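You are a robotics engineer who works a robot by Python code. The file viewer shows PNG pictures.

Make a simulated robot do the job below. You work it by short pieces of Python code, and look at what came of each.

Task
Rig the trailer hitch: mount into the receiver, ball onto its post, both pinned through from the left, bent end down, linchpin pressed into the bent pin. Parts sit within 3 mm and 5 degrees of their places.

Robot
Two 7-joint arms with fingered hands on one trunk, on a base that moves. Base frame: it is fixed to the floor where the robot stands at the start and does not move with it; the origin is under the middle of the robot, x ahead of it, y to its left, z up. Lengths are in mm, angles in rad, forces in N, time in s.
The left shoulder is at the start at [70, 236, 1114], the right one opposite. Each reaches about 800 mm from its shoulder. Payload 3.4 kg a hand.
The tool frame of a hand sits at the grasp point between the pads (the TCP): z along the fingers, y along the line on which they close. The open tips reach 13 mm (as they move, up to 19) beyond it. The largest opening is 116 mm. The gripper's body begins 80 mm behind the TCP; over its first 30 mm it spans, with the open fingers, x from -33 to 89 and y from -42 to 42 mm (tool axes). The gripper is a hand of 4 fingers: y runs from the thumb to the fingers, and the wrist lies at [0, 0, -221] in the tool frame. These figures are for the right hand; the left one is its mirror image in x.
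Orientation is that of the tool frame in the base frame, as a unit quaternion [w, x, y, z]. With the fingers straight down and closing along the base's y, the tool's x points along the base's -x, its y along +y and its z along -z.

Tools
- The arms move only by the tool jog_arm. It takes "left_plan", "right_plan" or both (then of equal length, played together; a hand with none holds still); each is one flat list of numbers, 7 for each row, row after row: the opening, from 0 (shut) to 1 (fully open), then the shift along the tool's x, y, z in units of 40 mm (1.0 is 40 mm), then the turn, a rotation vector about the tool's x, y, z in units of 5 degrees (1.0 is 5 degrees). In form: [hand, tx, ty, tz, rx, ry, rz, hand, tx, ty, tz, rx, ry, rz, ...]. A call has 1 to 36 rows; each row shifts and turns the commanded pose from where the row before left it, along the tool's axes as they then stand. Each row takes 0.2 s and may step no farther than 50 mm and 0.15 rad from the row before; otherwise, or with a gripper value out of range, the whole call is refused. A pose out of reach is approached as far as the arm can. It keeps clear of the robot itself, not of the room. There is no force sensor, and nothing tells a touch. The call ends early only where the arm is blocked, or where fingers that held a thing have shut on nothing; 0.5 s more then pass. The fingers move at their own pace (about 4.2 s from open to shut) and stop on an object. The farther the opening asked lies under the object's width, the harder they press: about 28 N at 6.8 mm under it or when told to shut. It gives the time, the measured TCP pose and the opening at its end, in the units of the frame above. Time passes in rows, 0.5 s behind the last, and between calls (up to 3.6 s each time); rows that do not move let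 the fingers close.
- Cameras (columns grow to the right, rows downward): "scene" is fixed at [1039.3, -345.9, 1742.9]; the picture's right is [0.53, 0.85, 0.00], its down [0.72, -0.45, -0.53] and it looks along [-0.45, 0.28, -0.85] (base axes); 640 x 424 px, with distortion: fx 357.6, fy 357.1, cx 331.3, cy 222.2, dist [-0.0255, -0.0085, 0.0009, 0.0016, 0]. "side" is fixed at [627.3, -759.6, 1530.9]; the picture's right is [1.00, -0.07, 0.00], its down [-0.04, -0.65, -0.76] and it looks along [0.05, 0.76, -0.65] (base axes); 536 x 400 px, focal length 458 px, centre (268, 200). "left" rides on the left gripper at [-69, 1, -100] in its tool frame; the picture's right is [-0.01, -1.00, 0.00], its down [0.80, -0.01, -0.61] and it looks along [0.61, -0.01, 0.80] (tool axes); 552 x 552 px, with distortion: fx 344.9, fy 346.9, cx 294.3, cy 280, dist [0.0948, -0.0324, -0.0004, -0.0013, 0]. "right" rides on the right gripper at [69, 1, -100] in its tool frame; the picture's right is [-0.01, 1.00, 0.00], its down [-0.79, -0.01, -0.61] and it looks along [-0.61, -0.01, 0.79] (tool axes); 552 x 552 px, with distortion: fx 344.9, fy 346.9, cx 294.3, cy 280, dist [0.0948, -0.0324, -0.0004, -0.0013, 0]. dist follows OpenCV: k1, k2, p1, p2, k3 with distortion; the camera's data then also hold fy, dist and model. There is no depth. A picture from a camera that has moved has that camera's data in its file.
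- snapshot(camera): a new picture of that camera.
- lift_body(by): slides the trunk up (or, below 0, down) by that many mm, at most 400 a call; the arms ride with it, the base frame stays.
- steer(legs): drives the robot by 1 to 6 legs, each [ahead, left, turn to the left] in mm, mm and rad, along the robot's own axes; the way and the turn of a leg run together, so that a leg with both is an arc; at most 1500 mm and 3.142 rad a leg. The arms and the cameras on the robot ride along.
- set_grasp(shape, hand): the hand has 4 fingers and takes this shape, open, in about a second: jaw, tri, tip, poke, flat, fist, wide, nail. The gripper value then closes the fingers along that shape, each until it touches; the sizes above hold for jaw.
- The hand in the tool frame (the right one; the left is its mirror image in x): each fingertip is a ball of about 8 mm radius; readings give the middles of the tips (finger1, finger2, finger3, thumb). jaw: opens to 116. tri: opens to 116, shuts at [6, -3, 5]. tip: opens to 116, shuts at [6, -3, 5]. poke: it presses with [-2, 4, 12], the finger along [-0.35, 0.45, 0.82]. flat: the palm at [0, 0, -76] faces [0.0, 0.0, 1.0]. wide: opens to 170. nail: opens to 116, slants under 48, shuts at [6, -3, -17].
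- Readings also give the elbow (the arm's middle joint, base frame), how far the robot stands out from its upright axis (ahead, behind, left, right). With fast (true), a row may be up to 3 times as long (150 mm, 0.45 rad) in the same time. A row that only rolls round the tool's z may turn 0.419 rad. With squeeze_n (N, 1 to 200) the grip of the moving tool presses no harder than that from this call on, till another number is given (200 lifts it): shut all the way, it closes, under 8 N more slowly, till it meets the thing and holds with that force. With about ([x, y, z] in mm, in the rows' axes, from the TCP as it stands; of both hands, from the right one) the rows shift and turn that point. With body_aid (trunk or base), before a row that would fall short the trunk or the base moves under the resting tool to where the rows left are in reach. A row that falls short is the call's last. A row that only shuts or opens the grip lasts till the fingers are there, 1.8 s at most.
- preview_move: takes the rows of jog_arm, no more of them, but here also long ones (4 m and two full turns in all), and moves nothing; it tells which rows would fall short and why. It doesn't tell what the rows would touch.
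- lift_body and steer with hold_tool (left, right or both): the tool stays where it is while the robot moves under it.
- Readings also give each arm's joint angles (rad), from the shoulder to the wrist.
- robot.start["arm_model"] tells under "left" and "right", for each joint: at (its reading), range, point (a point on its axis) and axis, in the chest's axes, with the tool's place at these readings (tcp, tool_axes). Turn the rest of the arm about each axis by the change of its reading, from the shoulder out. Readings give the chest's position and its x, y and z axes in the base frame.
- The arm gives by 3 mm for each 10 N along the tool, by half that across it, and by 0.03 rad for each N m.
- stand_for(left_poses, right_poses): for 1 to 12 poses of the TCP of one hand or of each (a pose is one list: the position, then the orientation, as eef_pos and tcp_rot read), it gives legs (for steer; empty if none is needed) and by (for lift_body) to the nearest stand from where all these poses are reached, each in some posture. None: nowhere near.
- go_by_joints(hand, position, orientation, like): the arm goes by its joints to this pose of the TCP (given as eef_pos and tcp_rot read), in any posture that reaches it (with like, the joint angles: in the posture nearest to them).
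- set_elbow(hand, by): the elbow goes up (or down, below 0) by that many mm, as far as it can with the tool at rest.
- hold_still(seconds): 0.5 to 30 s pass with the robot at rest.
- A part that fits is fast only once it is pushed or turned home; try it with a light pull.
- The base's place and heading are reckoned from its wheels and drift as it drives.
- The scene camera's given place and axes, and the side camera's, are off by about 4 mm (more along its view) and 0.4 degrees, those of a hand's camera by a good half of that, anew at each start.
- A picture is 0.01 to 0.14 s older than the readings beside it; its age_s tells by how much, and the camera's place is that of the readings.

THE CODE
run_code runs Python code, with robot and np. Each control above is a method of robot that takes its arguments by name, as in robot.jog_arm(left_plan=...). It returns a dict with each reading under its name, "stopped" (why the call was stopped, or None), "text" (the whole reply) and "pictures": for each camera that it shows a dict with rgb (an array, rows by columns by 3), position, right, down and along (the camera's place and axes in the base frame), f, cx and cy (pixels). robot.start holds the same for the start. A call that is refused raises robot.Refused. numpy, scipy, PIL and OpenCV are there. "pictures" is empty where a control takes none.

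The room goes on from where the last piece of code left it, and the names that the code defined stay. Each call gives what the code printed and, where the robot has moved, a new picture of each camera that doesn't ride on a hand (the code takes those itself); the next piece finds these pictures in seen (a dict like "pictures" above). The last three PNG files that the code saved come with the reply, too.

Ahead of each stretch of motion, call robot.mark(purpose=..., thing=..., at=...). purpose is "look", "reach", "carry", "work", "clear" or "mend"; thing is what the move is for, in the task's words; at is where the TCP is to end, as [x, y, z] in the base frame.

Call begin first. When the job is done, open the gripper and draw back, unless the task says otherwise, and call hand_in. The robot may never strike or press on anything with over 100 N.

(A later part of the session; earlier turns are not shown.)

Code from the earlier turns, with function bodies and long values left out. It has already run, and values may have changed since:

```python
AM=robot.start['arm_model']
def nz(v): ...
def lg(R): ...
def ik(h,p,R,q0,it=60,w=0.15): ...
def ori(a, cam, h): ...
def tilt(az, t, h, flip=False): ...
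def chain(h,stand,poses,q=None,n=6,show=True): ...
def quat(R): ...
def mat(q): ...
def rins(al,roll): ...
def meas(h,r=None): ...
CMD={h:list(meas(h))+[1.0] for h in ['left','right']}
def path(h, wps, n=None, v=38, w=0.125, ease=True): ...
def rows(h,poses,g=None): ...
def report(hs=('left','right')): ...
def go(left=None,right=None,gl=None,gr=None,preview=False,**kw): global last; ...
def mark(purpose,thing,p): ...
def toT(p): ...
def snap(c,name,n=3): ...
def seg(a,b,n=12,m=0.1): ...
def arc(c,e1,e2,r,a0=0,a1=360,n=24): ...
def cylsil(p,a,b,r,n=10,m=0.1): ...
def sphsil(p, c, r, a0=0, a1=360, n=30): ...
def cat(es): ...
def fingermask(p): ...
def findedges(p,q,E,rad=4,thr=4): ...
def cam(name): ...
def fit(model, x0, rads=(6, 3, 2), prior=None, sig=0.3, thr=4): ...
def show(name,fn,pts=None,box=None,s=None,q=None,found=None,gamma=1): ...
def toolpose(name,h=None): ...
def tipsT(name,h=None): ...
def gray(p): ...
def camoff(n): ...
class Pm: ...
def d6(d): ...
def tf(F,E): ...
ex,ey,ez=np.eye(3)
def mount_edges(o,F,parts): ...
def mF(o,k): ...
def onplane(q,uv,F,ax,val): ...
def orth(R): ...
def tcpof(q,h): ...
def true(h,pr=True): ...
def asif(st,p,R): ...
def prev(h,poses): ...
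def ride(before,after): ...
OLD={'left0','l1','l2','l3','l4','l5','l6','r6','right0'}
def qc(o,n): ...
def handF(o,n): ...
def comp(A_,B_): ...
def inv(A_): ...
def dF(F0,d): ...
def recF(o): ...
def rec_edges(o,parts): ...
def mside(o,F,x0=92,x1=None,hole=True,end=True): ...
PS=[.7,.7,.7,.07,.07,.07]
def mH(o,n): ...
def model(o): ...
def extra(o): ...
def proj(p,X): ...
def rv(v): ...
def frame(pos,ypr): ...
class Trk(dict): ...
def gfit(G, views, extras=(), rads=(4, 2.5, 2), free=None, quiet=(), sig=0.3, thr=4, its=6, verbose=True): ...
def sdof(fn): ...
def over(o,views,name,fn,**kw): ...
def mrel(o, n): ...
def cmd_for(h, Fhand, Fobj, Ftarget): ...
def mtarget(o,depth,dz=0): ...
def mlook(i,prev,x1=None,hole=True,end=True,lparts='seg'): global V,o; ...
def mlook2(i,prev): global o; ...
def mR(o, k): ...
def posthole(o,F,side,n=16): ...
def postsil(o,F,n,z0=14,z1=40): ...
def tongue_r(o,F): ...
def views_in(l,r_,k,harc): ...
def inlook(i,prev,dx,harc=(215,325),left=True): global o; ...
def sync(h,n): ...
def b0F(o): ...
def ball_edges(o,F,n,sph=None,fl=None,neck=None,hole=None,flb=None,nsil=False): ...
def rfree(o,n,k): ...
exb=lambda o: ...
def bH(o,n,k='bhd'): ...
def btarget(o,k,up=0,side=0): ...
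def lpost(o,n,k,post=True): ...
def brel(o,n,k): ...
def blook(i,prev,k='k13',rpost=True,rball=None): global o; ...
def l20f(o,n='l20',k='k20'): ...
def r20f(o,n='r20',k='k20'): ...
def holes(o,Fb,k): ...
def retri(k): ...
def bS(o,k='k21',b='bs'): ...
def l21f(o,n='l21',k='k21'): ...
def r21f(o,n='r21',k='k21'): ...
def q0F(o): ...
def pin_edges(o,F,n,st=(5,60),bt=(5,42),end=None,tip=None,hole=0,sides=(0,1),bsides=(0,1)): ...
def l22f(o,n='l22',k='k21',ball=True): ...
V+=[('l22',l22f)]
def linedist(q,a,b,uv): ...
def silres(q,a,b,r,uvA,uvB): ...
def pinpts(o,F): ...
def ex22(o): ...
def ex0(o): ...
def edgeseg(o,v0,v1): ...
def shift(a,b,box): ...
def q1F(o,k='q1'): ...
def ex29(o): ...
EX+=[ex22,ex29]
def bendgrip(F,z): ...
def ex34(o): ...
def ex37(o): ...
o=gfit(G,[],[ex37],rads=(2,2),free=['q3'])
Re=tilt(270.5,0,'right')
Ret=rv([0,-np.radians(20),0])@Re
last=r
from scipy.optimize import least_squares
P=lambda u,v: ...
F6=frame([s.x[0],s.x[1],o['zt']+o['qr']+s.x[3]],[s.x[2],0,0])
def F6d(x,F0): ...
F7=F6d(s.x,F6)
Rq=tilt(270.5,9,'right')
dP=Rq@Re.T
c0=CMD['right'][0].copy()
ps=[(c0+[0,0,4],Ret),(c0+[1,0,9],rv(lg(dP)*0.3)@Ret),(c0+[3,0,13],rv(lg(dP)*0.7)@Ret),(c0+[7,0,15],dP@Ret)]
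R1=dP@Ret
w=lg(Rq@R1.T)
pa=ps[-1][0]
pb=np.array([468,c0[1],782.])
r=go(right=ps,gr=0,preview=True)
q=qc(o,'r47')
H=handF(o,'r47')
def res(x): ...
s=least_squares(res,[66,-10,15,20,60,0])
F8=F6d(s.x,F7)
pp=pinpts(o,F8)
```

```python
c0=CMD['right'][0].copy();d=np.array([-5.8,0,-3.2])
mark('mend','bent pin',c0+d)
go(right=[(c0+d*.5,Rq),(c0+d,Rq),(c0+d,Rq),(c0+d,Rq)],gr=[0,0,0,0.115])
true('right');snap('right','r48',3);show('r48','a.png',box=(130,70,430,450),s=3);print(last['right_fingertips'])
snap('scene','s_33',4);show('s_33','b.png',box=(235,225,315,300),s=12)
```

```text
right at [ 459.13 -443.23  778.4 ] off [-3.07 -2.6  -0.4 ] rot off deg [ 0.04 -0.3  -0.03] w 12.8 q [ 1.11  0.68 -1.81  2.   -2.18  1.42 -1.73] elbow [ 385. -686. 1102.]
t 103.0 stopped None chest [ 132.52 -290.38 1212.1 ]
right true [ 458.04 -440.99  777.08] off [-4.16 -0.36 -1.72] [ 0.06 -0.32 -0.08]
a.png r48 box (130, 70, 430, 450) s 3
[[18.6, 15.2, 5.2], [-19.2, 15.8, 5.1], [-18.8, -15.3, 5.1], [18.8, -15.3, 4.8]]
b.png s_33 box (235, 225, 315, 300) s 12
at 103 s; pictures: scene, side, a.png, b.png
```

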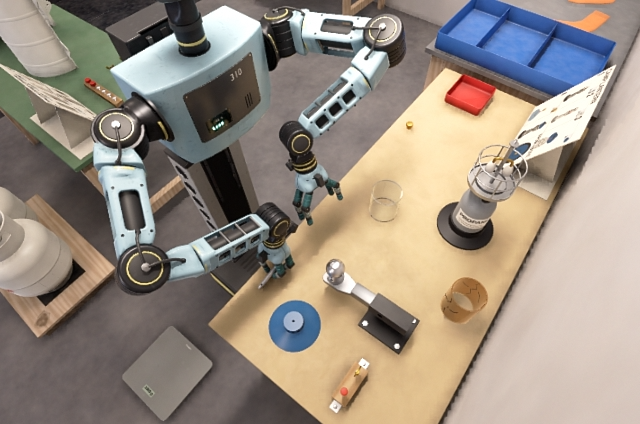

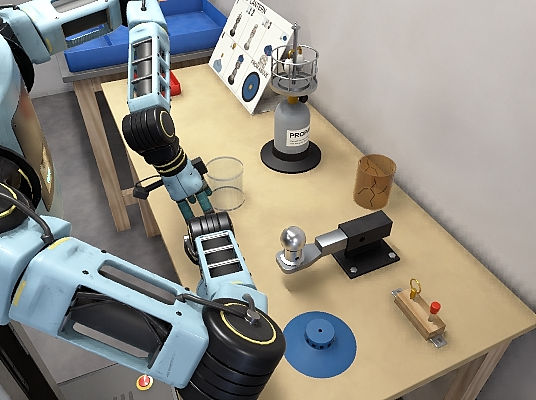

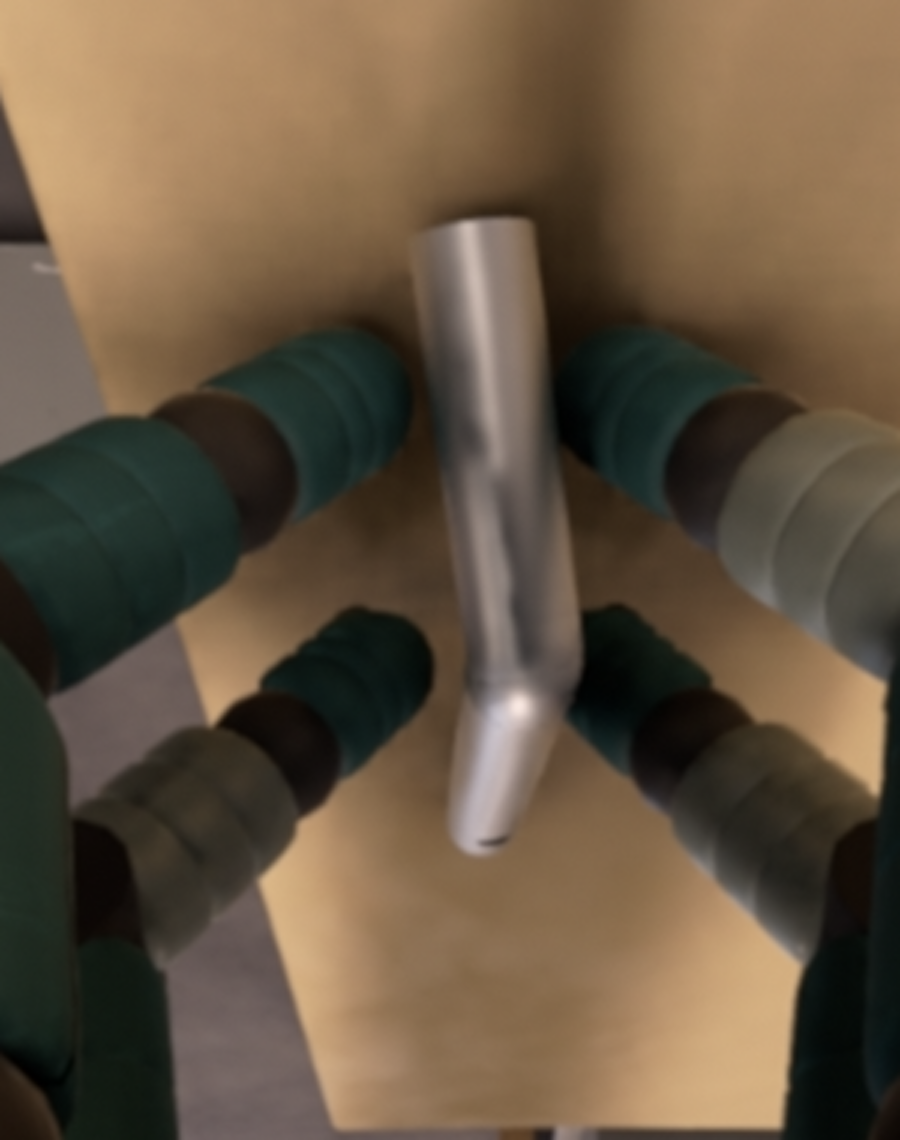

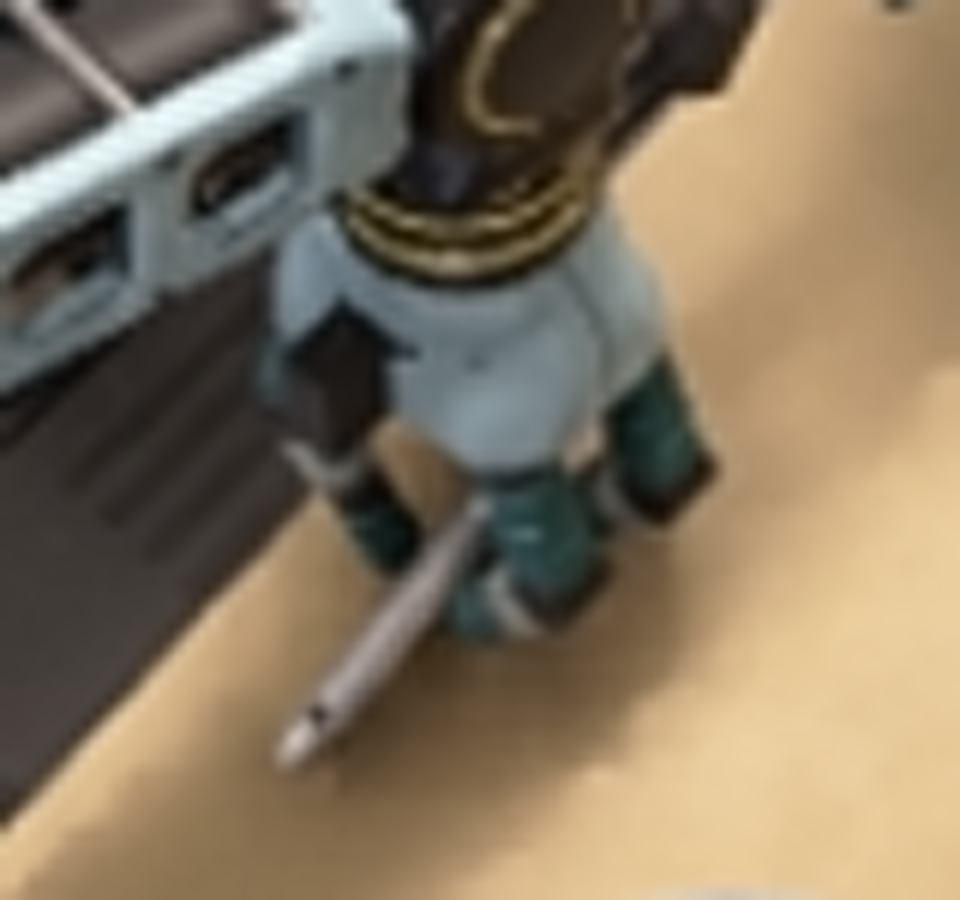

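```python
q=qc(o,'r48');H=handF(o,'r48')
def res(x):
    F=F6d(x,F8);p=pinpts(o,F)
    return np.r_[silres(q,p['bend'],p['end'],o['qr'],[P(412,240),P(428,372),P(446,500),P(467,665)],[P(534,222),P(553,370),P(568,510),P(582,630)]),
      silres(q,p['bend'],p['tip'],o['qr'],[P(460,730),P(448,815)],[P(562,722),P(524,815)]),
      (proj(q,p['end'][None])[0]-P(473,231))*.7,(proj(q,p['hout'][None])[0]-P(492,841))*.7,(p['tip'][2]-o['zt']-5.0)/1.0,(p['end'][2]-p['tip'][2])/0.3]
s=least_squares(res,[-3,7,-14,-12,0,0]);print(s.x,s.fun.round(1))
F9=F6d(s.x,F8);pp=pinpts(o,F9);print(pp);print({k:(H[1].T@(v-H[0])).round(1) for k,v in pp.items()});print(F9[1])
show('r48','a.png',pin_edges(o,F9,'r48',end=(0,360),tip=(0,360),hole=-1)[0],box=(130,70,430,450),s=3,q=q)
for t in (30,37,45):
    chain('right',(296,-297,1212,-2.3),[('a',[630,-441,940],tilt(270,17,'right')),('b',[781,-265,900],tilt(270,t,'right')),('c',[781,-265,828],tilt(270,t,'right')),('d',[781,-330,828],tilt(270,t,'right'))],q=np.array(last['right_joint angles']))
```

```text
[ -3.61   7.38 -15.47 -12.12   3.84   3.27] [ 0.3 -0.4 -0.3 -0.7 -0.4  0.5  0.3  0.5 -0.5 -0.3 -0.   0.3 -0.  -0.4  0.4  1.1 -0.7  0.1]
{'bend': array([ 462.77, -442.42,  788.85]), 'tip': array([ 457.61, -513.71,  763.84]), 'end': array([ 457.31, -407.28,  763.88]), 'hin': array([ 457.3 , -499.46,  762.6 ]), 'hout': array([ 459.69, -503.51,  773.65])}
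{'bend': array([ -3.3,   4.8, -11.4]), 'tip': array([-69.8,  -1. ,  24.4]), 'end': array([35.4, -0.6,  7.8]), 'hin': array([-55.5,  -1.2,  23.4]), 'hout': array([-61.2,   1.2,  13.1])}
[[-0.07 -0.2   0.98]
 [-0.94  0.34  0.  ]
 [-0.33 -0.92 -0.21]]
a.png r48 box (130, 70, 430, 450) s 3
right a          err 0.0 (way 0.0) margin 0.34 j4 [ 1.63  0.58 -1.83  2.17 -1.66  1.65 -1.59] elbow [ 596. -671. 1220.] wrist [ 630. -376. 1152.]
right b          err 150.4 (way 150.4) margin 0.00 j2 [ 1.35 -0.4  -1.84  0.35 -1.82  1.76 -2.23] elbow [ 596. -413. 1153.] wrist [ 836. -239. 1080.]
right c          err 261.5 (way 261.5) margin 0.00 j2 [ 1.11 -0.4  -1.8   0.03 -2.03  1.59 -2.4 ] elbow [ 575. -412. 1100.] wrist [ 838. -319.  976.]
right d          err 280.4 (way 293.9) margin 0.00 j2 [ 1.02 -0.4  -1.65  0.03 -1.94  1.12 -3.  ] elbow [ 567. -411. 1085.] wrist [ 816. -318.  936.]
right a          err 0.0 (way 0.0) margin 0.34 j4 [ 1.63  0.58 -1.83  2.17 -1.66  1.65 -1.59] elbow [ 596. -671. 1220.] wrist [ 630. -376. 1152.]
right b          err 1304.1 (way 1304.1) margin 0.00 j2 [-0.37 -0.4  -2.31  0.03 -1.96  1.14 -3.  ] elbow [ 257. -405.  992.] wrist [ 170. -295.  722.]
right c          err 315.1 (way 1771.4) margin 0.00 j2 [ 1.12 -0.4  -2.08  0.03 -1.83  1.72 -2.29] elbow [ 574. -414. 1094.] wrist [ 840. -320.  978.]
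right d          err 853.0 (way 853.0) margin 0.00 j2 [ 0.24 -0.4  -1.67  0.03 -1.66  0.92 -3.  ] elbow [ 417. -405.  978.] wrist [ 492. -305.  700.]
right a          err 0.0 (way 0.0) margin 0.34 j4 [ 1.63  0.58 -1.83  2.17 -1.66  1.65 -1.59] elbow [ 596. -671. 1220.] wrist [ 630. -376. 1152.]
right b          err 293.0 (way 293.0) margin 0.00 j2 [ 1.29 -0.4  -2.07  0.15 -1.79  1.92 -2.27] elbow [ 591. -415. 1132.] wrist [ 857. -292. 1048.]
right c          err 288.7 (way 292.1) margin 0.00 j2 [ 1.15 -0.4  -2.03  0.15 -1.92  1.84 -2.22] elbow [ 578. -414. 1103.] wrist [ 831. -290.  985.]
right d          err 189.6 (way 273.3) margin 0.00 j2 [ 1.11 -0.4  -1.96  0.15 -2.05  1.77 -2.29] elbow [ 575. -413. 1097.] wrist [ 822. -288.  970.]
at 103 s; pictures: a.png
```

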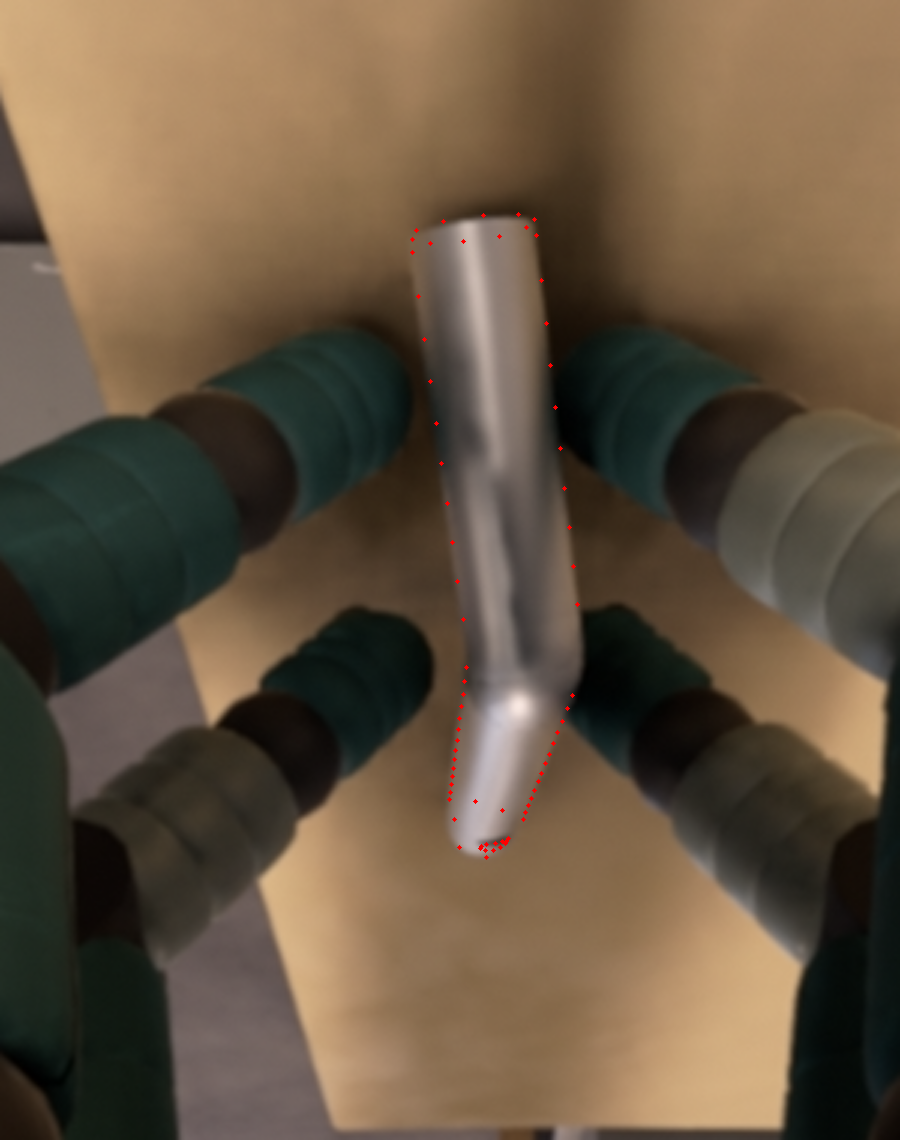

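```python
print(AM['right']['range'])
q0=np.array(last['right_joint angles'])
import itertools
t=35
for u,v,z,hd in itertools.product([296],[-200,-140,-80,-20],[1212],[-2,12,25]):
    st=(u,v,z,hd);Rs=rv([0,0,np.radians(hd+2.4)]);p0=Rs@np.array([330,-151,0])+[u,v,900]
    out=chain('right',st,[('a',p0,Rs@tilt(270,17,'right')),('b',[781,-265,900],tilt(270,t,'right')),('c',[781,-265,826],tilt(270,t,'right')),('d',[781,-335,826],tilt(270,t,'right')),
       ('e',[627,-285,840],tilt(270,30,'right')),('f',[781,-410,880],tilt(270,0,'right')),('g',[812,-540,815],tilt(270,0,'right'))],q=q0,show=False)
    print(st,' '.join(f"{e:.0f}/{m:.2f}" for e,m in out))
```

```text
[[-1.15192, 2.96706], [-0.40143, 2.56563], [-2.56563, 2.56563], [0.03491, 2.51327], [-2.86234, 2.86234], [-2.00713, 2.00713], [-3.00197, 3.00197]]
(296, -200, 1212, -2) 0/0.36 0/0.23 0/0.16 0/0.39 0/0.42 0/0.59 0/0.29
(296, -200, 1212, 12) 0/0.36 0/0.35 0/0.42 0/0.43 0/0.43 0/0.49 0/0.37
(296, -200, 1212, 25) 0/0.37 0/0.35 0/0.42 0/0.43 0/0.36 0/0.42 0/0.35
(296, -140, 1212, -2) 0/0.36 0/0.36 0/0.37 0/0.45 0/0.43 0/0.57 0/0.11
(296, -140, 1212, 12) 0/0.36 0/0.36 0/0.43 0/0.43 0/0.39 0/0.50 0/0.17
(296, -140, 1212, 25) 0/0.37 0/0.34 0/0.43 0/0.43 0/0.21 0/0.46 0/0.14
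(296, -80, 1212, -2) 0/0.36 0/0.38 0/0.44 0/0.45 0/0.41 0/0.42 28/0.00
(296, -80, 1212, 12) 0/0.36 0/0.36 0/0.43 0/0.44 0/0.28 0/0.46 14/0.00
(296, -80, 1212, 25) 0/0.37 0/0.31 0/0.43 0/0.44 0/0.11 0/0.40 27/0.00
(296, -20, 1212, -2) 0/0.36 0/0.39 0/0.45 0/0.45 0/0.40 0/0.24 104/0.00
(296, -20, 1212, 12) 0/0.36 0/0.36 0/0.44 0/0.45 0/0.20 0/0.26 84/0.00
(296, -20, 1212, 25) 0/0.37 0/0.29 0/0.44 0/0.46 0/0.05 0/0.20 101/0.00
at 103 s; pictures: none, as the robot has not moved
```

```python
pp=pinpts(o,F9);ax=nz(pp['end']-pp['tip']);b=pp['bend']-pp['tip'];b=b-ax*(ax@b);up=nz(ez-ax*ax[2])
Ru=rv(ax*np.arctan2(ax@np.cross(nz(b),up),nz(b)@up));Fu=(pp['tip']+Ru@(F9[0]-pp['tip']),Ru@F9[1]);pu=pinpts(o,Fu);print(pu)
A=pu['bend']+17*nz(pu['tip']-pu['bend']);B=pu['bend']+25.8*nz(pu['end']-pu['bend']);x=nz(B-A);y=nz(np.cross(ax,up));z=np.cross(x,y);Rg=np.c_[x,y,z];print(np.linalg.norm(B-A),Rg)
pg=(A+B)/2-4.0*z;print(pg,pg-H[0])
pc=CMD['right'][0]+pg-H[0];Rc=orth(Rg@H[1].T@CMD['right'][1])
mark('reach','bent pin',pg)
go(right=path('right',[(pc,Rc)],n=4),gr=0.115)
true('right');snap('right','r49',3);show('r49','a.png',box=(130,70,430,450),s=3);print(last['right_fingertips'])
```

```text
{'bend': array([ 457.41, -442.43,  789.42]), 'tip': array([ 457.61, -513.71,  763.84]), 'end': array([ 457.31, -407.28,  763.88]), 'hin': array([ 457.57, -499.46,  762.58]), 'hout': array([ 457.58, -503.51,  773.87])}
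38.05865677026684 [[-0.    1.    0.  ]
 [ 0.97  0.   -0.25]
 [-0.25 -0.   -0.97]]
[ 457.4  -439.    782.84] [-0.64  1.99  5.76]
right at [ 459.04 -439.24  783.9 ] off [-2.52 -0.59 -0.66] rot off deg [ 0.01  0.09 -0.21] w 12.8 q [ 1.12  0.59 -1.82  1.96 -2.15  1.53 -1.69] elbow [ 400. -665. 1101.]
t 104.5 stopped None chest [ 132.46 -290.26 1212.1 ]
right true [ 458.84 -438.79  782.95] off [-2.72 -0.15 -1.61] [-0.09 -0.06 -0.17]
a.png r49 box (130, 70, 430, 450) s 3
[[18.6, 15.2, 5.2], [-19.2, 15.8, 5.1], [-18.8, -15.3, 5.1], [18.8, -15.3, 4.8]]
at 104 s; pictures: scene, side, a.png
```

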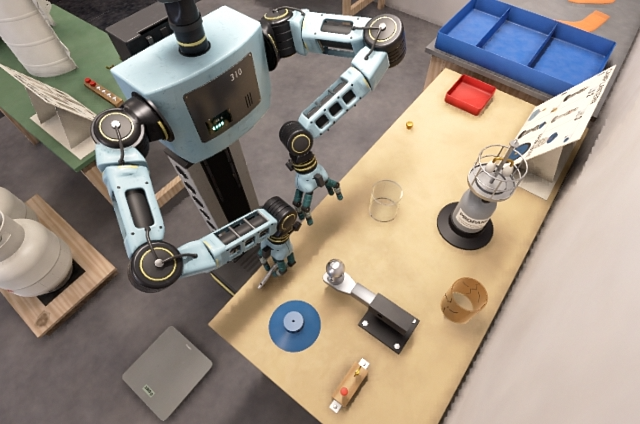

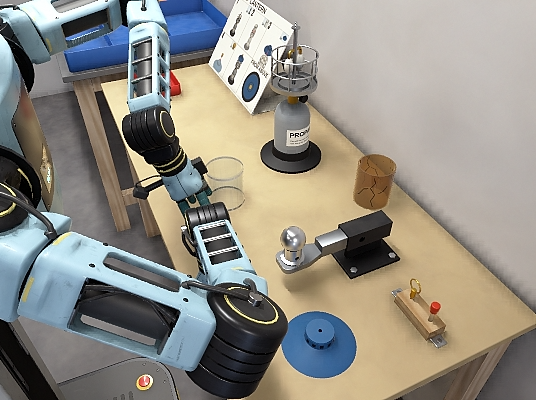

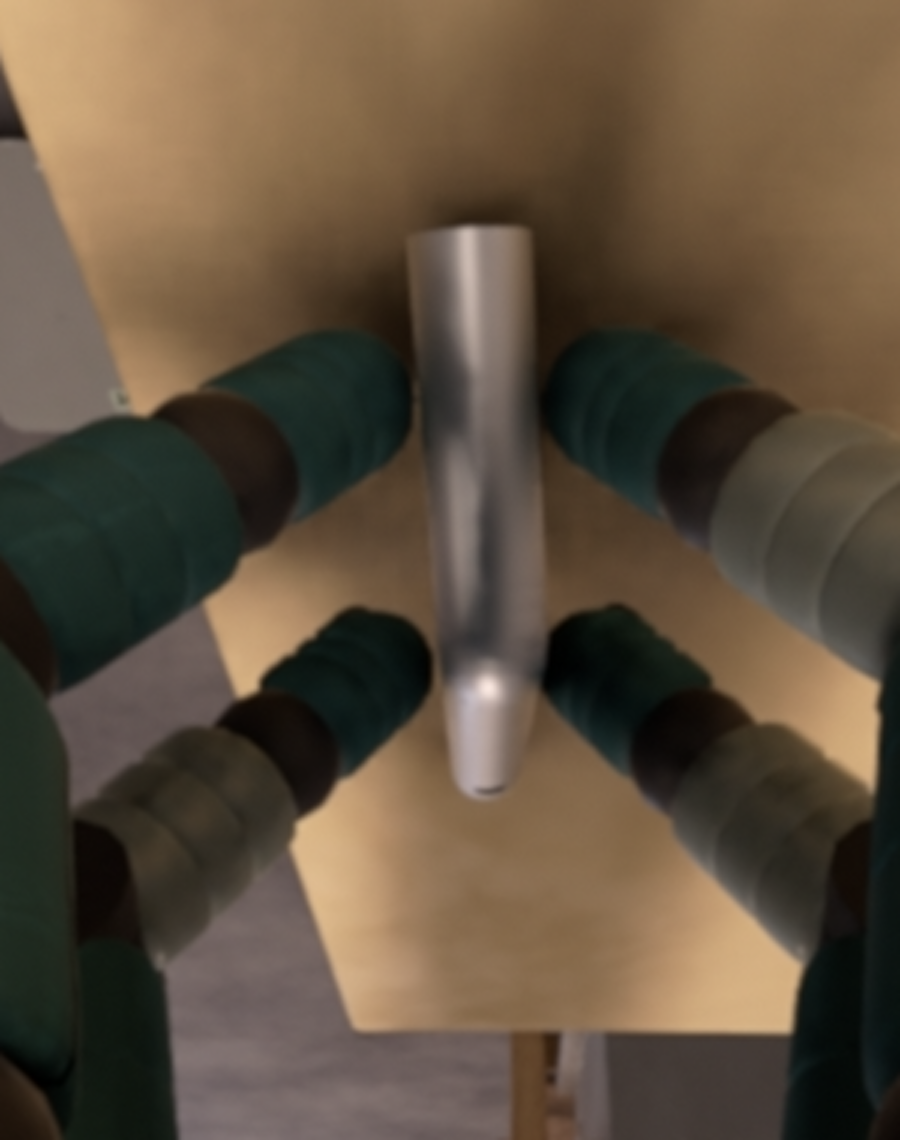

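```python
go(right=[tuple(CMD['right'][:2])]*2,gr=0,squeeze_n=8)
true('right');snap('right','r50',3);show('r50','a.png',box=(130,70,430,450),s=3);print(last['right_fingertips'])
```

```text
right at [ 459.03 -439.55  783.5 ] off [-2.53 -0.91 -1.06] rot off deg [ 0.07 -0.03 -0.35] w 7.4 q [ 1.12  0.59 -1.82  1.96 -2.15  1.53 -1.69] elbow [ 400. -665. 1101.]
t 105.4 stopped None chest [ 132.65 -290.33 1212.1 ]
right true [ 458.78 -438.96  782.58] off [-2.78 -0.32 -1.98] [-0.11 -0.1  -0.15]
a.png r50 box (130, 70, 430, 450) s 3
[[18.8, 11.0, 5.2], [-18.9, 11.4, 4.6], [-19.4, -12.0, 5.1], [18.1, -12.1, 5.1]]
at 105 s; pictures: scene, side, a.png
```

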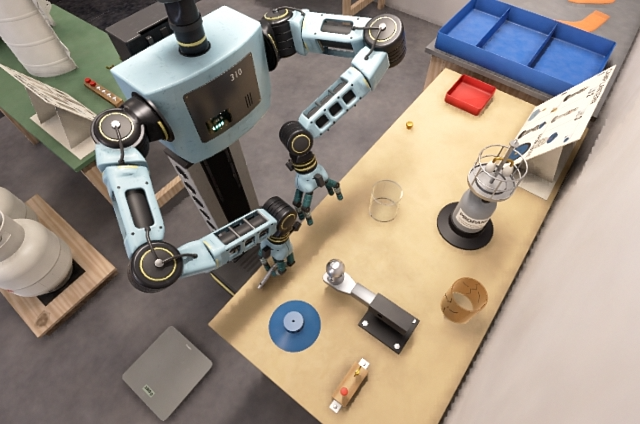

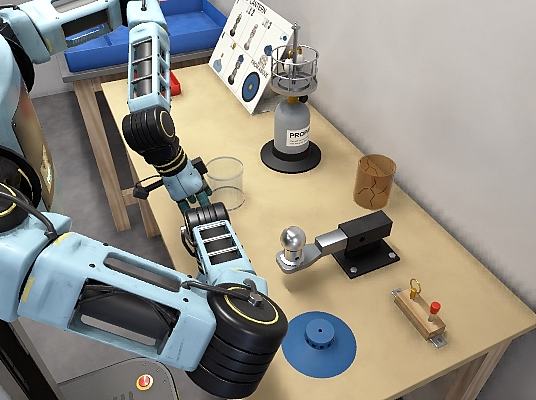

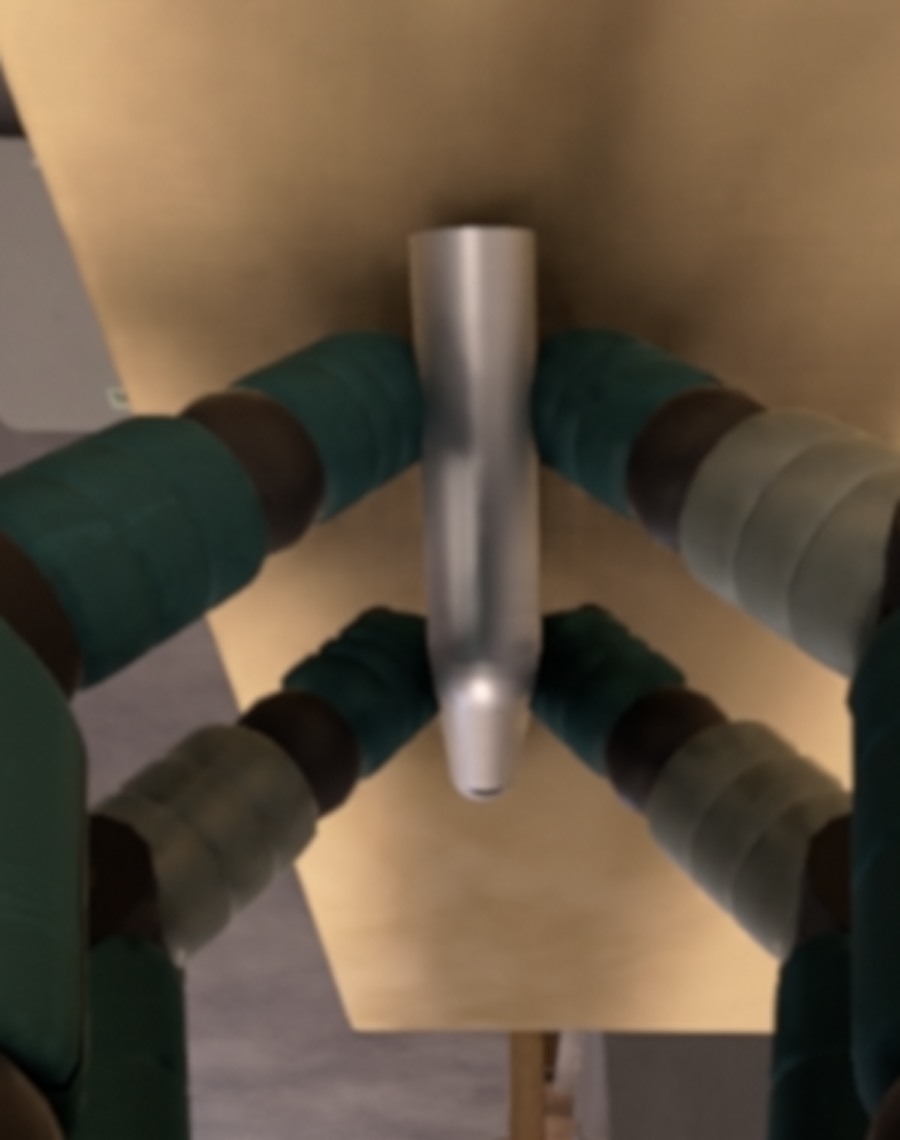

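```python
c0=CMD['right'][0].copy()
mark('carry','bent pin',c0+[0,0,12])
go(right=path('right',[(c0+[0,0,12],CMD['right'][1])],n=3),gr=0)
true('right');snap('right','r51',3);show('r51','a.png',box=(130,70,430,450),s=3);print(last['right_fingertips'])
print(shift('r50','r51',(262,138,314,160)),shift('r50','r51',(278,322,304,342)))
```

```text
right at [ 459.76 -438.76  794.3 ] off [-1.8  -0.12 -2.26] rot off deg [ 0.07 -0.03 -0.35] w 7.4 q [ 1.14  0.61 -1.8   1.98 -2.13  1.55 -1.68] elbow [ 400. -670. 1104.]
t 106.5 stopped None chest [ 132.65 -290.33 1212.1 ]
right true [ 458.96 -438.64  794.31] off [-2.6   0.   -2.25] [-0.   -0.17 -0.33]
a.png r51 box (130, 70, 430, 450) s 3
[[18.8, 11.0, 5.2], [-18.9, 11.4, 4.6], [-19.4, -12.0, 5.1], [18.1, -12.1, 5.1]]
(array([0.6, 0. ]), 0.981) (array([0. , 0.2]), 0.99)
at 106 s; pictures: scene, side, a.png
```

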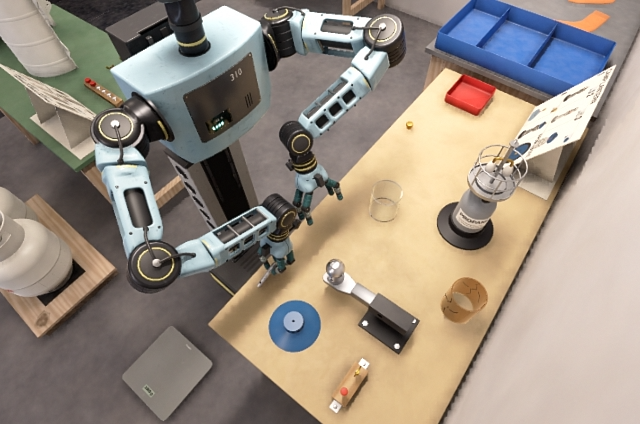

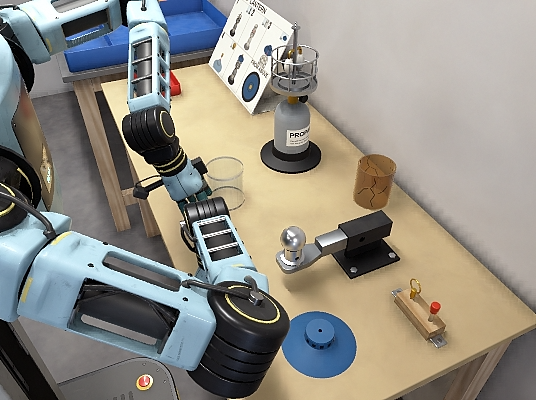

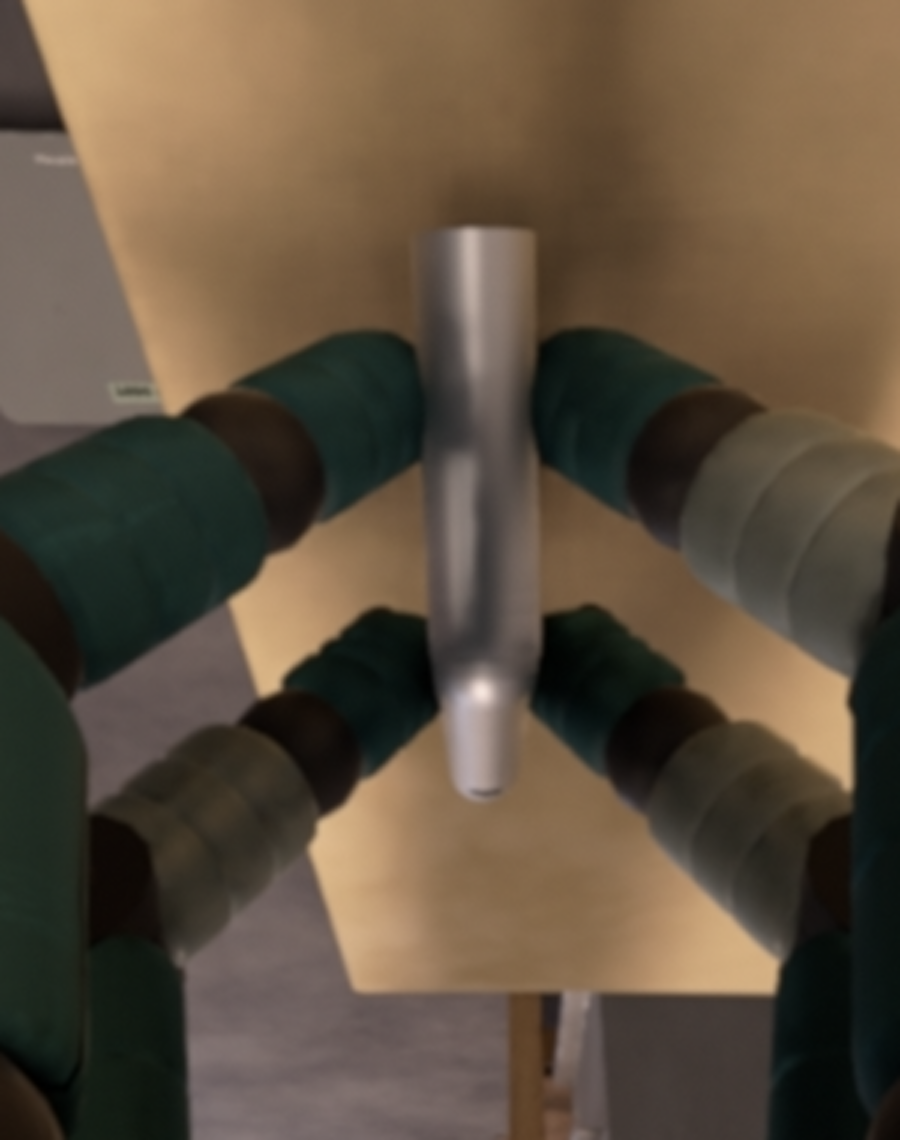

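```python
H50=handF(o,'r50');Fin=comp(inv(H50),(Fu[0]+[0.9,0,0],Fu[1]));print(Fin)
tq=np.degrees(np.arctan2(Fin[1][2,0],-Fin[1][0,0]));print(tq)
c0=CMD['right'][0].copy()
pr_=path('right',[([482,-440,947],tilt(270.5-12.5,tq,'right'))],n=10)
pl_=path('left',[([440,-50,950],tilt(-8,20,'left'))],n=10)
r=go(left=pl_,right=pr_,gr=0,preview=True)
chain('right',(296,-200,1212,10),[('a',[677,-272,947],tilt(270.5,tq,'right')),('b',[781,-255,850],tilt(270.5,tq,'right')),('c',[781,-265,826],tilt(270.5,tq,'right')),('d',[781,-335,826],tilt(270.5,tq,'right'))],q=q0)
if 'every row' in r['text']:
    mark('carry','bent pin',[781,-325,826]);go(left=pl_,right=pr_,gr=0)
    snap('right','r52',3);show('r52','a.png',s=2)
    print(shift('r51','r52',(266,140,310,160)),shift('r51','r52',(282,322,300,338)))
```

```text
(array([-5.07, -0.5 , -5.75]), array([[-0.83,  0.56,  0.  ],
       [ 0.  ,  0.  ,  1.  ],
       [ 0.56,  0.83, -0.  ]]))
34.24028347759183
10 rows: left hand would fall short: row 5, 6, 7, 8, 9, 10 (row 5: joint 4 at its end (1 is at the shoulder); short by 25.0 mm and 0.0 rad; the last pose is in reach with the trunk moved by 150.0 mm; with body_aid the robot looks for a place from which the rows are in reach)
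left fingertips at the last pose, as now bent (base frame): [[429.0, 49.0, 938.0], [464.0, 57.0, 951.0], [439.0, 168.0, 951.0], [404.0, 161.0, 938.0]]
right fingertips at the last pose, as now bent (base frame): [[614.0, -228.0, 931.0], [619.0, -259.0, 952.0], [596.0, -263.0, 952.0], [592.0, -233.0, 932.0]]
right a          err 0.0 (way 0.0) margin 0.35 j6 [ 1.85  0.25 -2.1   1.86 -1.36  1.66 -1.49] elbow [ 675. -417. 1273.] wrist [ 676. -147. 1130.]
right b          err 0.0 (way 0.0) margin 0.41 j3 [ 1.54  0.08 -2.15  1.22 -1.55  1.59 -1.83] elbow [ 676. -371. 1189.] wrist [ 780. -130. 1033.]
right c          err 0.0 (way 0.0) margin 0.43 j3 [ 1.47  0.1  -2.13  1.2  -1.62  1.58 -1.84] elbow [ 675. -377. 1170.] wrist [ 780. -140. 1009.]
right d          err 0.0 (way 0.0) margin 0.43 j3 [ 1.49  0.34 -2.13  1.43 -1.73  1.56 -1.82] elbow [ 679. -443. 1178.] wrist [ 780. -210. 1009.]
at 106 s; pictures: scene, side
```

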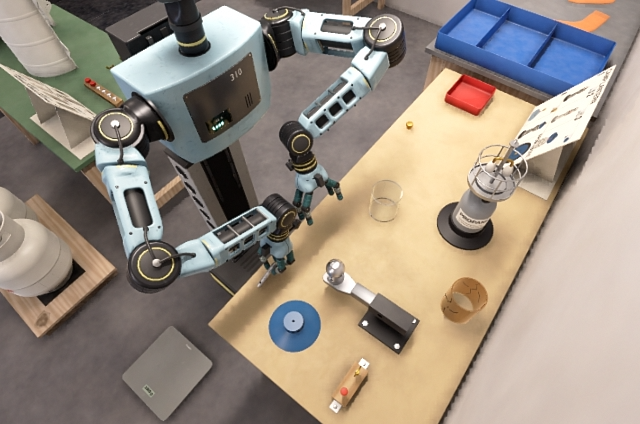

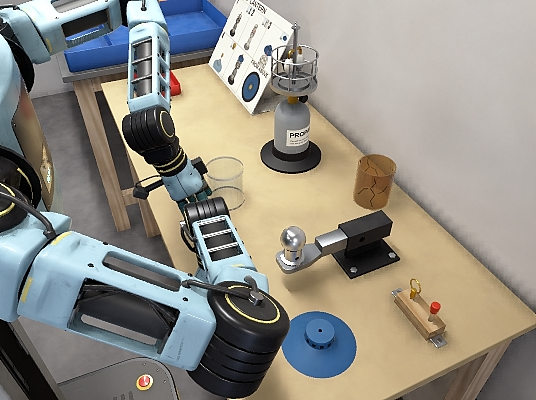

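```python
pl_=path('left',[([490,-50,935],tilt(-8,3,'left'))],n=10)
r=go(left=pl_,right=pr_,gr=0,preview=True)
if 'every row' in r['text']:
    mark('carry','bent pin',[781,-325,826]);go(left=pl_,right=pr_,gr=0)
    snap('right','r52',3);show('r52','a.png',s=2)
    print(shift('r51','r52',(266,140,310,160)),shift('r51','r52',(282,322,300,338)))
```

```text
10 rows: left hand would fall short: row 5, 6, 7, 8, 9, 10 (row 5: joint 3, 7 at its end (1 is at the shoulder); short by 10.0 mm and 0.017 rad; another posture of the arm reaches the last pose; with body_aid the robot looks for a place from which the rows are in reach)
left fingertips at the last pose, as now bent (base frame): [[473.0, 66.0, 929.0], [510.0, 74.0, 931.0], [485.0, 185.0, 930.0], [448.0, 178.0, 928.0]]
right fingertips at the last pose, as now bent (base frame): [[614.0, -228.0, 931.0], [619.0, -259.0, 952.0], [596.0, -263.0, 952.0], [592.0, -233.0, 932.0]]
at 106 s; pictures: scene, side
```

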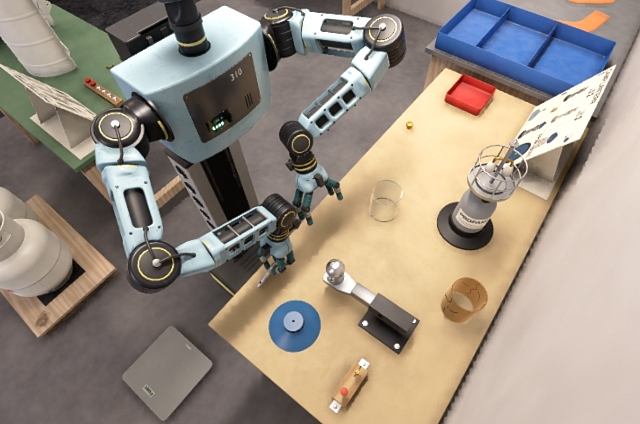

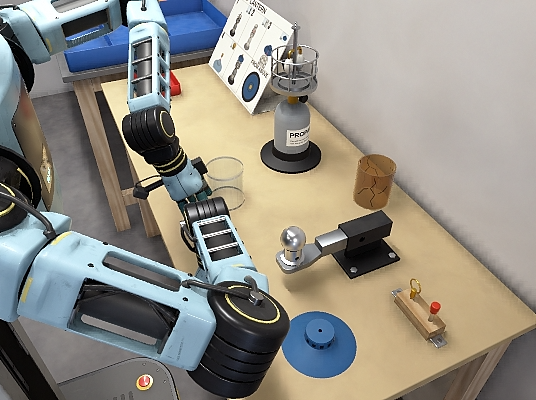

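```python
for az,t_,p_ in [(35,10,[500,-50,925]),(50,15,[510,-50,925])]:
    pl_=path('left',[(p_,tilt(az,t_,'left'))],n=10)
    r=go(left=pl_,right=pr_,gr=0,preview=True)
    if 'every row' in r['text']: break
if 'every row' in r['text']:
    mark('carry','bent pin',[781,-325,826]);go(left=pl_,right=pr_,gr=0)
    snap('right','r52',3);show('r52','a.png',s=2)
    print(shift('r51','r52',(266,140,310,160)),shift('r51','r52',(282,322,300,338)))
```

```text
10 rows: every row is in reach
left fingertips at the last pose, as now bent (base frame): [[525.0, 82.0, 916.0], [546.0, 113.0, 923.0], [452.0, 178.0, 923.0], [430.0, 147.0, 916.0]]
right fingertips at the last pose, as now bent (base frame): [[614.0, -228.0, 931.0], [619.0, -259.0, 952.0], [596.0, -263.0, 952.0], [592.0, -233.0, 932.0]]
left at [501.6  -53.19 925.3 ] off [ 1.6  -3.19  0.3 ] rot off deg [-0.11  0.23 -0.15] w 99.9 q [ 1.94  1.18 -2.22  2.38 -1.88  1.31 -2.84] elbow [ 341.  183. 1243.]
right at [ 480.22 -440.65  945.  ] off [-1.78 -0.65 -2.  ] rot off deg [-0.06  0.1   0.26] w 7.4 q [ 1.68  0.34 -1.94  1.89 -1.5   1.82 -1.44] elbow [ 452. -601. 1231.]
t 109.8 stopped None chest [ 131.3  -287.68 1213.1 ]
a.png r52 box (0, 0, 552, 552) s 2
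(array([-1.2, 14. ]), 0.253) (array([ 5.4, -0.2]), 0.934)
at 110 s; pictures: scene, side, a.png
```

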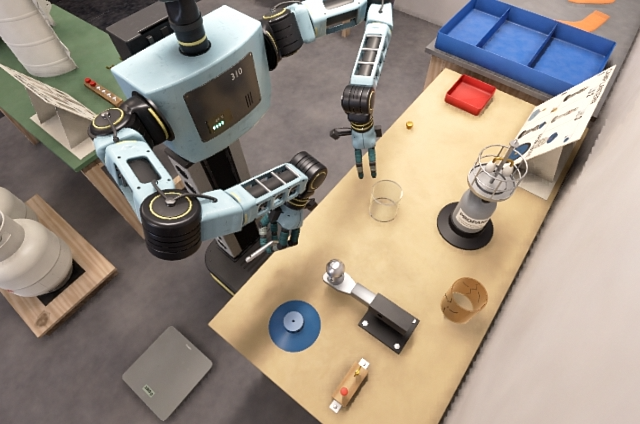

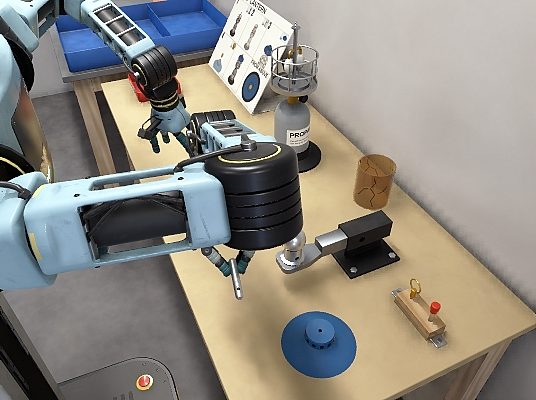

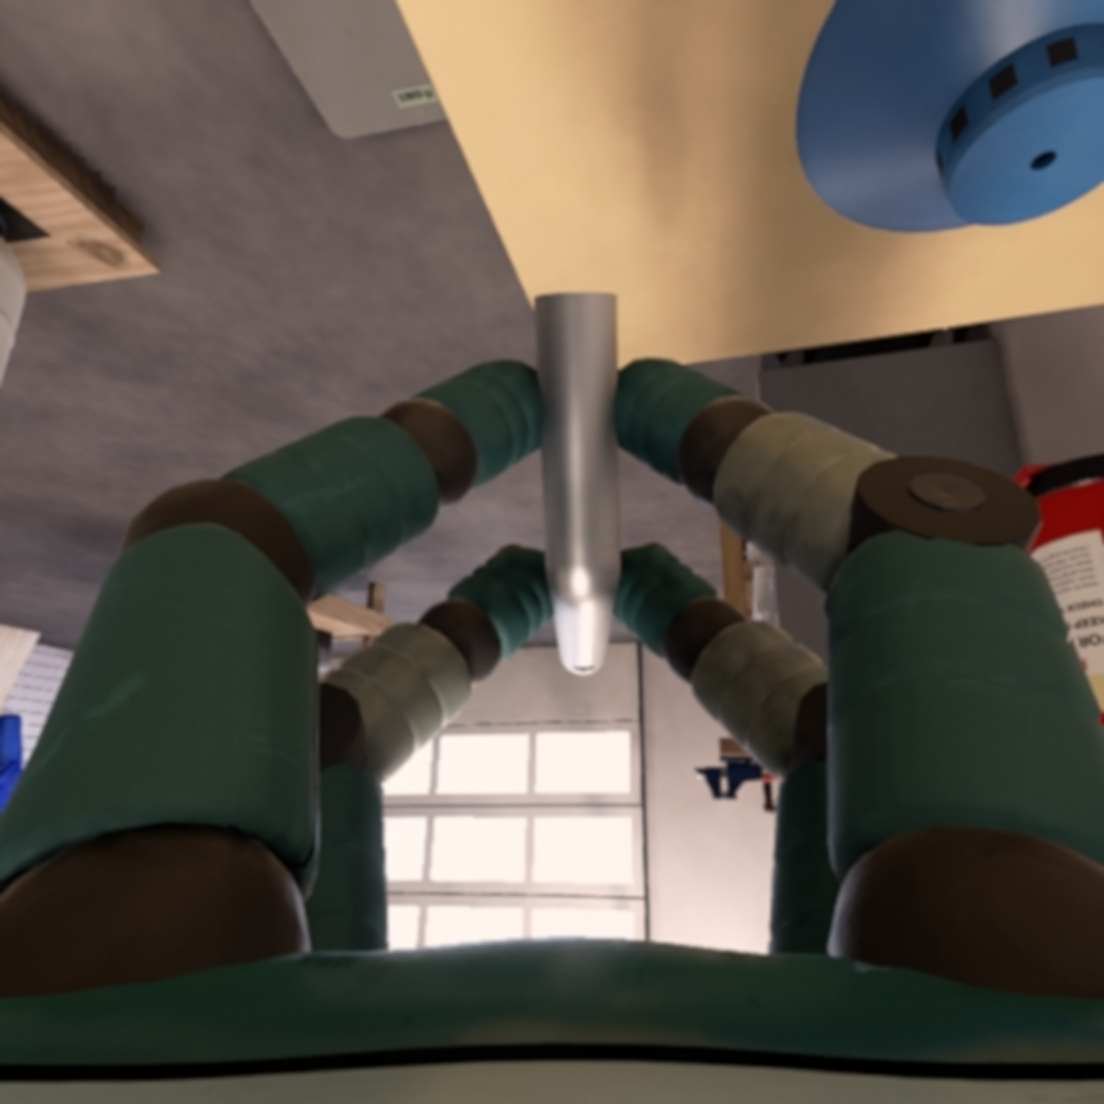

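```python
b4=list(last['robot x, y, heading'])
r=robot.steer(legs=[[175,77,0.218]]);last=r;ride(b4,r['robot x, y, heading']);report();print(r['robot x, y, heading'],r['stopped'])
true('right');snap('right','r53',4);snap('scene','s_34',4);snap('side','d_34',4)
print([(v[0]) for v in V],len(EX),PS,OLD)
show('r53','a.png',s=2)
```

```text
left at [607.22 107.69 926.2 ] off [ 1.35 -5.83  1.2 ] rot off deg [-0.04  0.26 -0.37] w 99.9 q [ 1.94  1.18 -2.22  2.38 -1.88  1.31 -2.84] elbow [ 399.  308. 1240.]
right at [ 668.78 -275.44  944.4 ] off [-5.02 -4.5  -2.6 ] rot off deg [ 0.18 -0.01 -0.07] w 7.4 q [ 1.68  0.34 -1.94  1.89 -1.5   1.82 -1.44] elbow [ 679. -439. 1231.]
t 112.1 stopped None chest [ 296.06 -200.61 1213.6 ]
[345.4, -83.8, 0.54] None
right true [ 668.62 -274.21  945.18] off [-5.18 -3.27 -1.82] [-0.07 -0.06 -0.06]
['left0', 'l1', 'l2', 'l3', 'scene0', 'side0', 'l7', 'r7', 'l6', 'r6', 'side0', 'scene0', 'right0', 'l8', 'r8', 'l9', 'r9', 'l10', 'r10', 'l11', 'r11', 'l12', 'r12', 'l13', 'r13', 'left0', 'l1', 'l2', 'l14', 'r14', 'l15', 'l17', 'r17', 'l18', 'r18', 'l20', 'r20', 'l21', 'r21', 'l22'] 4 [0.7, 0.7, 0.7, 0.07, 0.07, 0.07] {'l2', 'l5', 'l6', 'r6', 'left0', 'l1', 'l3', 'l4', 'right0'}
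a.png r53 box (0, 0, 552, 552) s 2
at 112 s; pictures: scene, side, a.png
```

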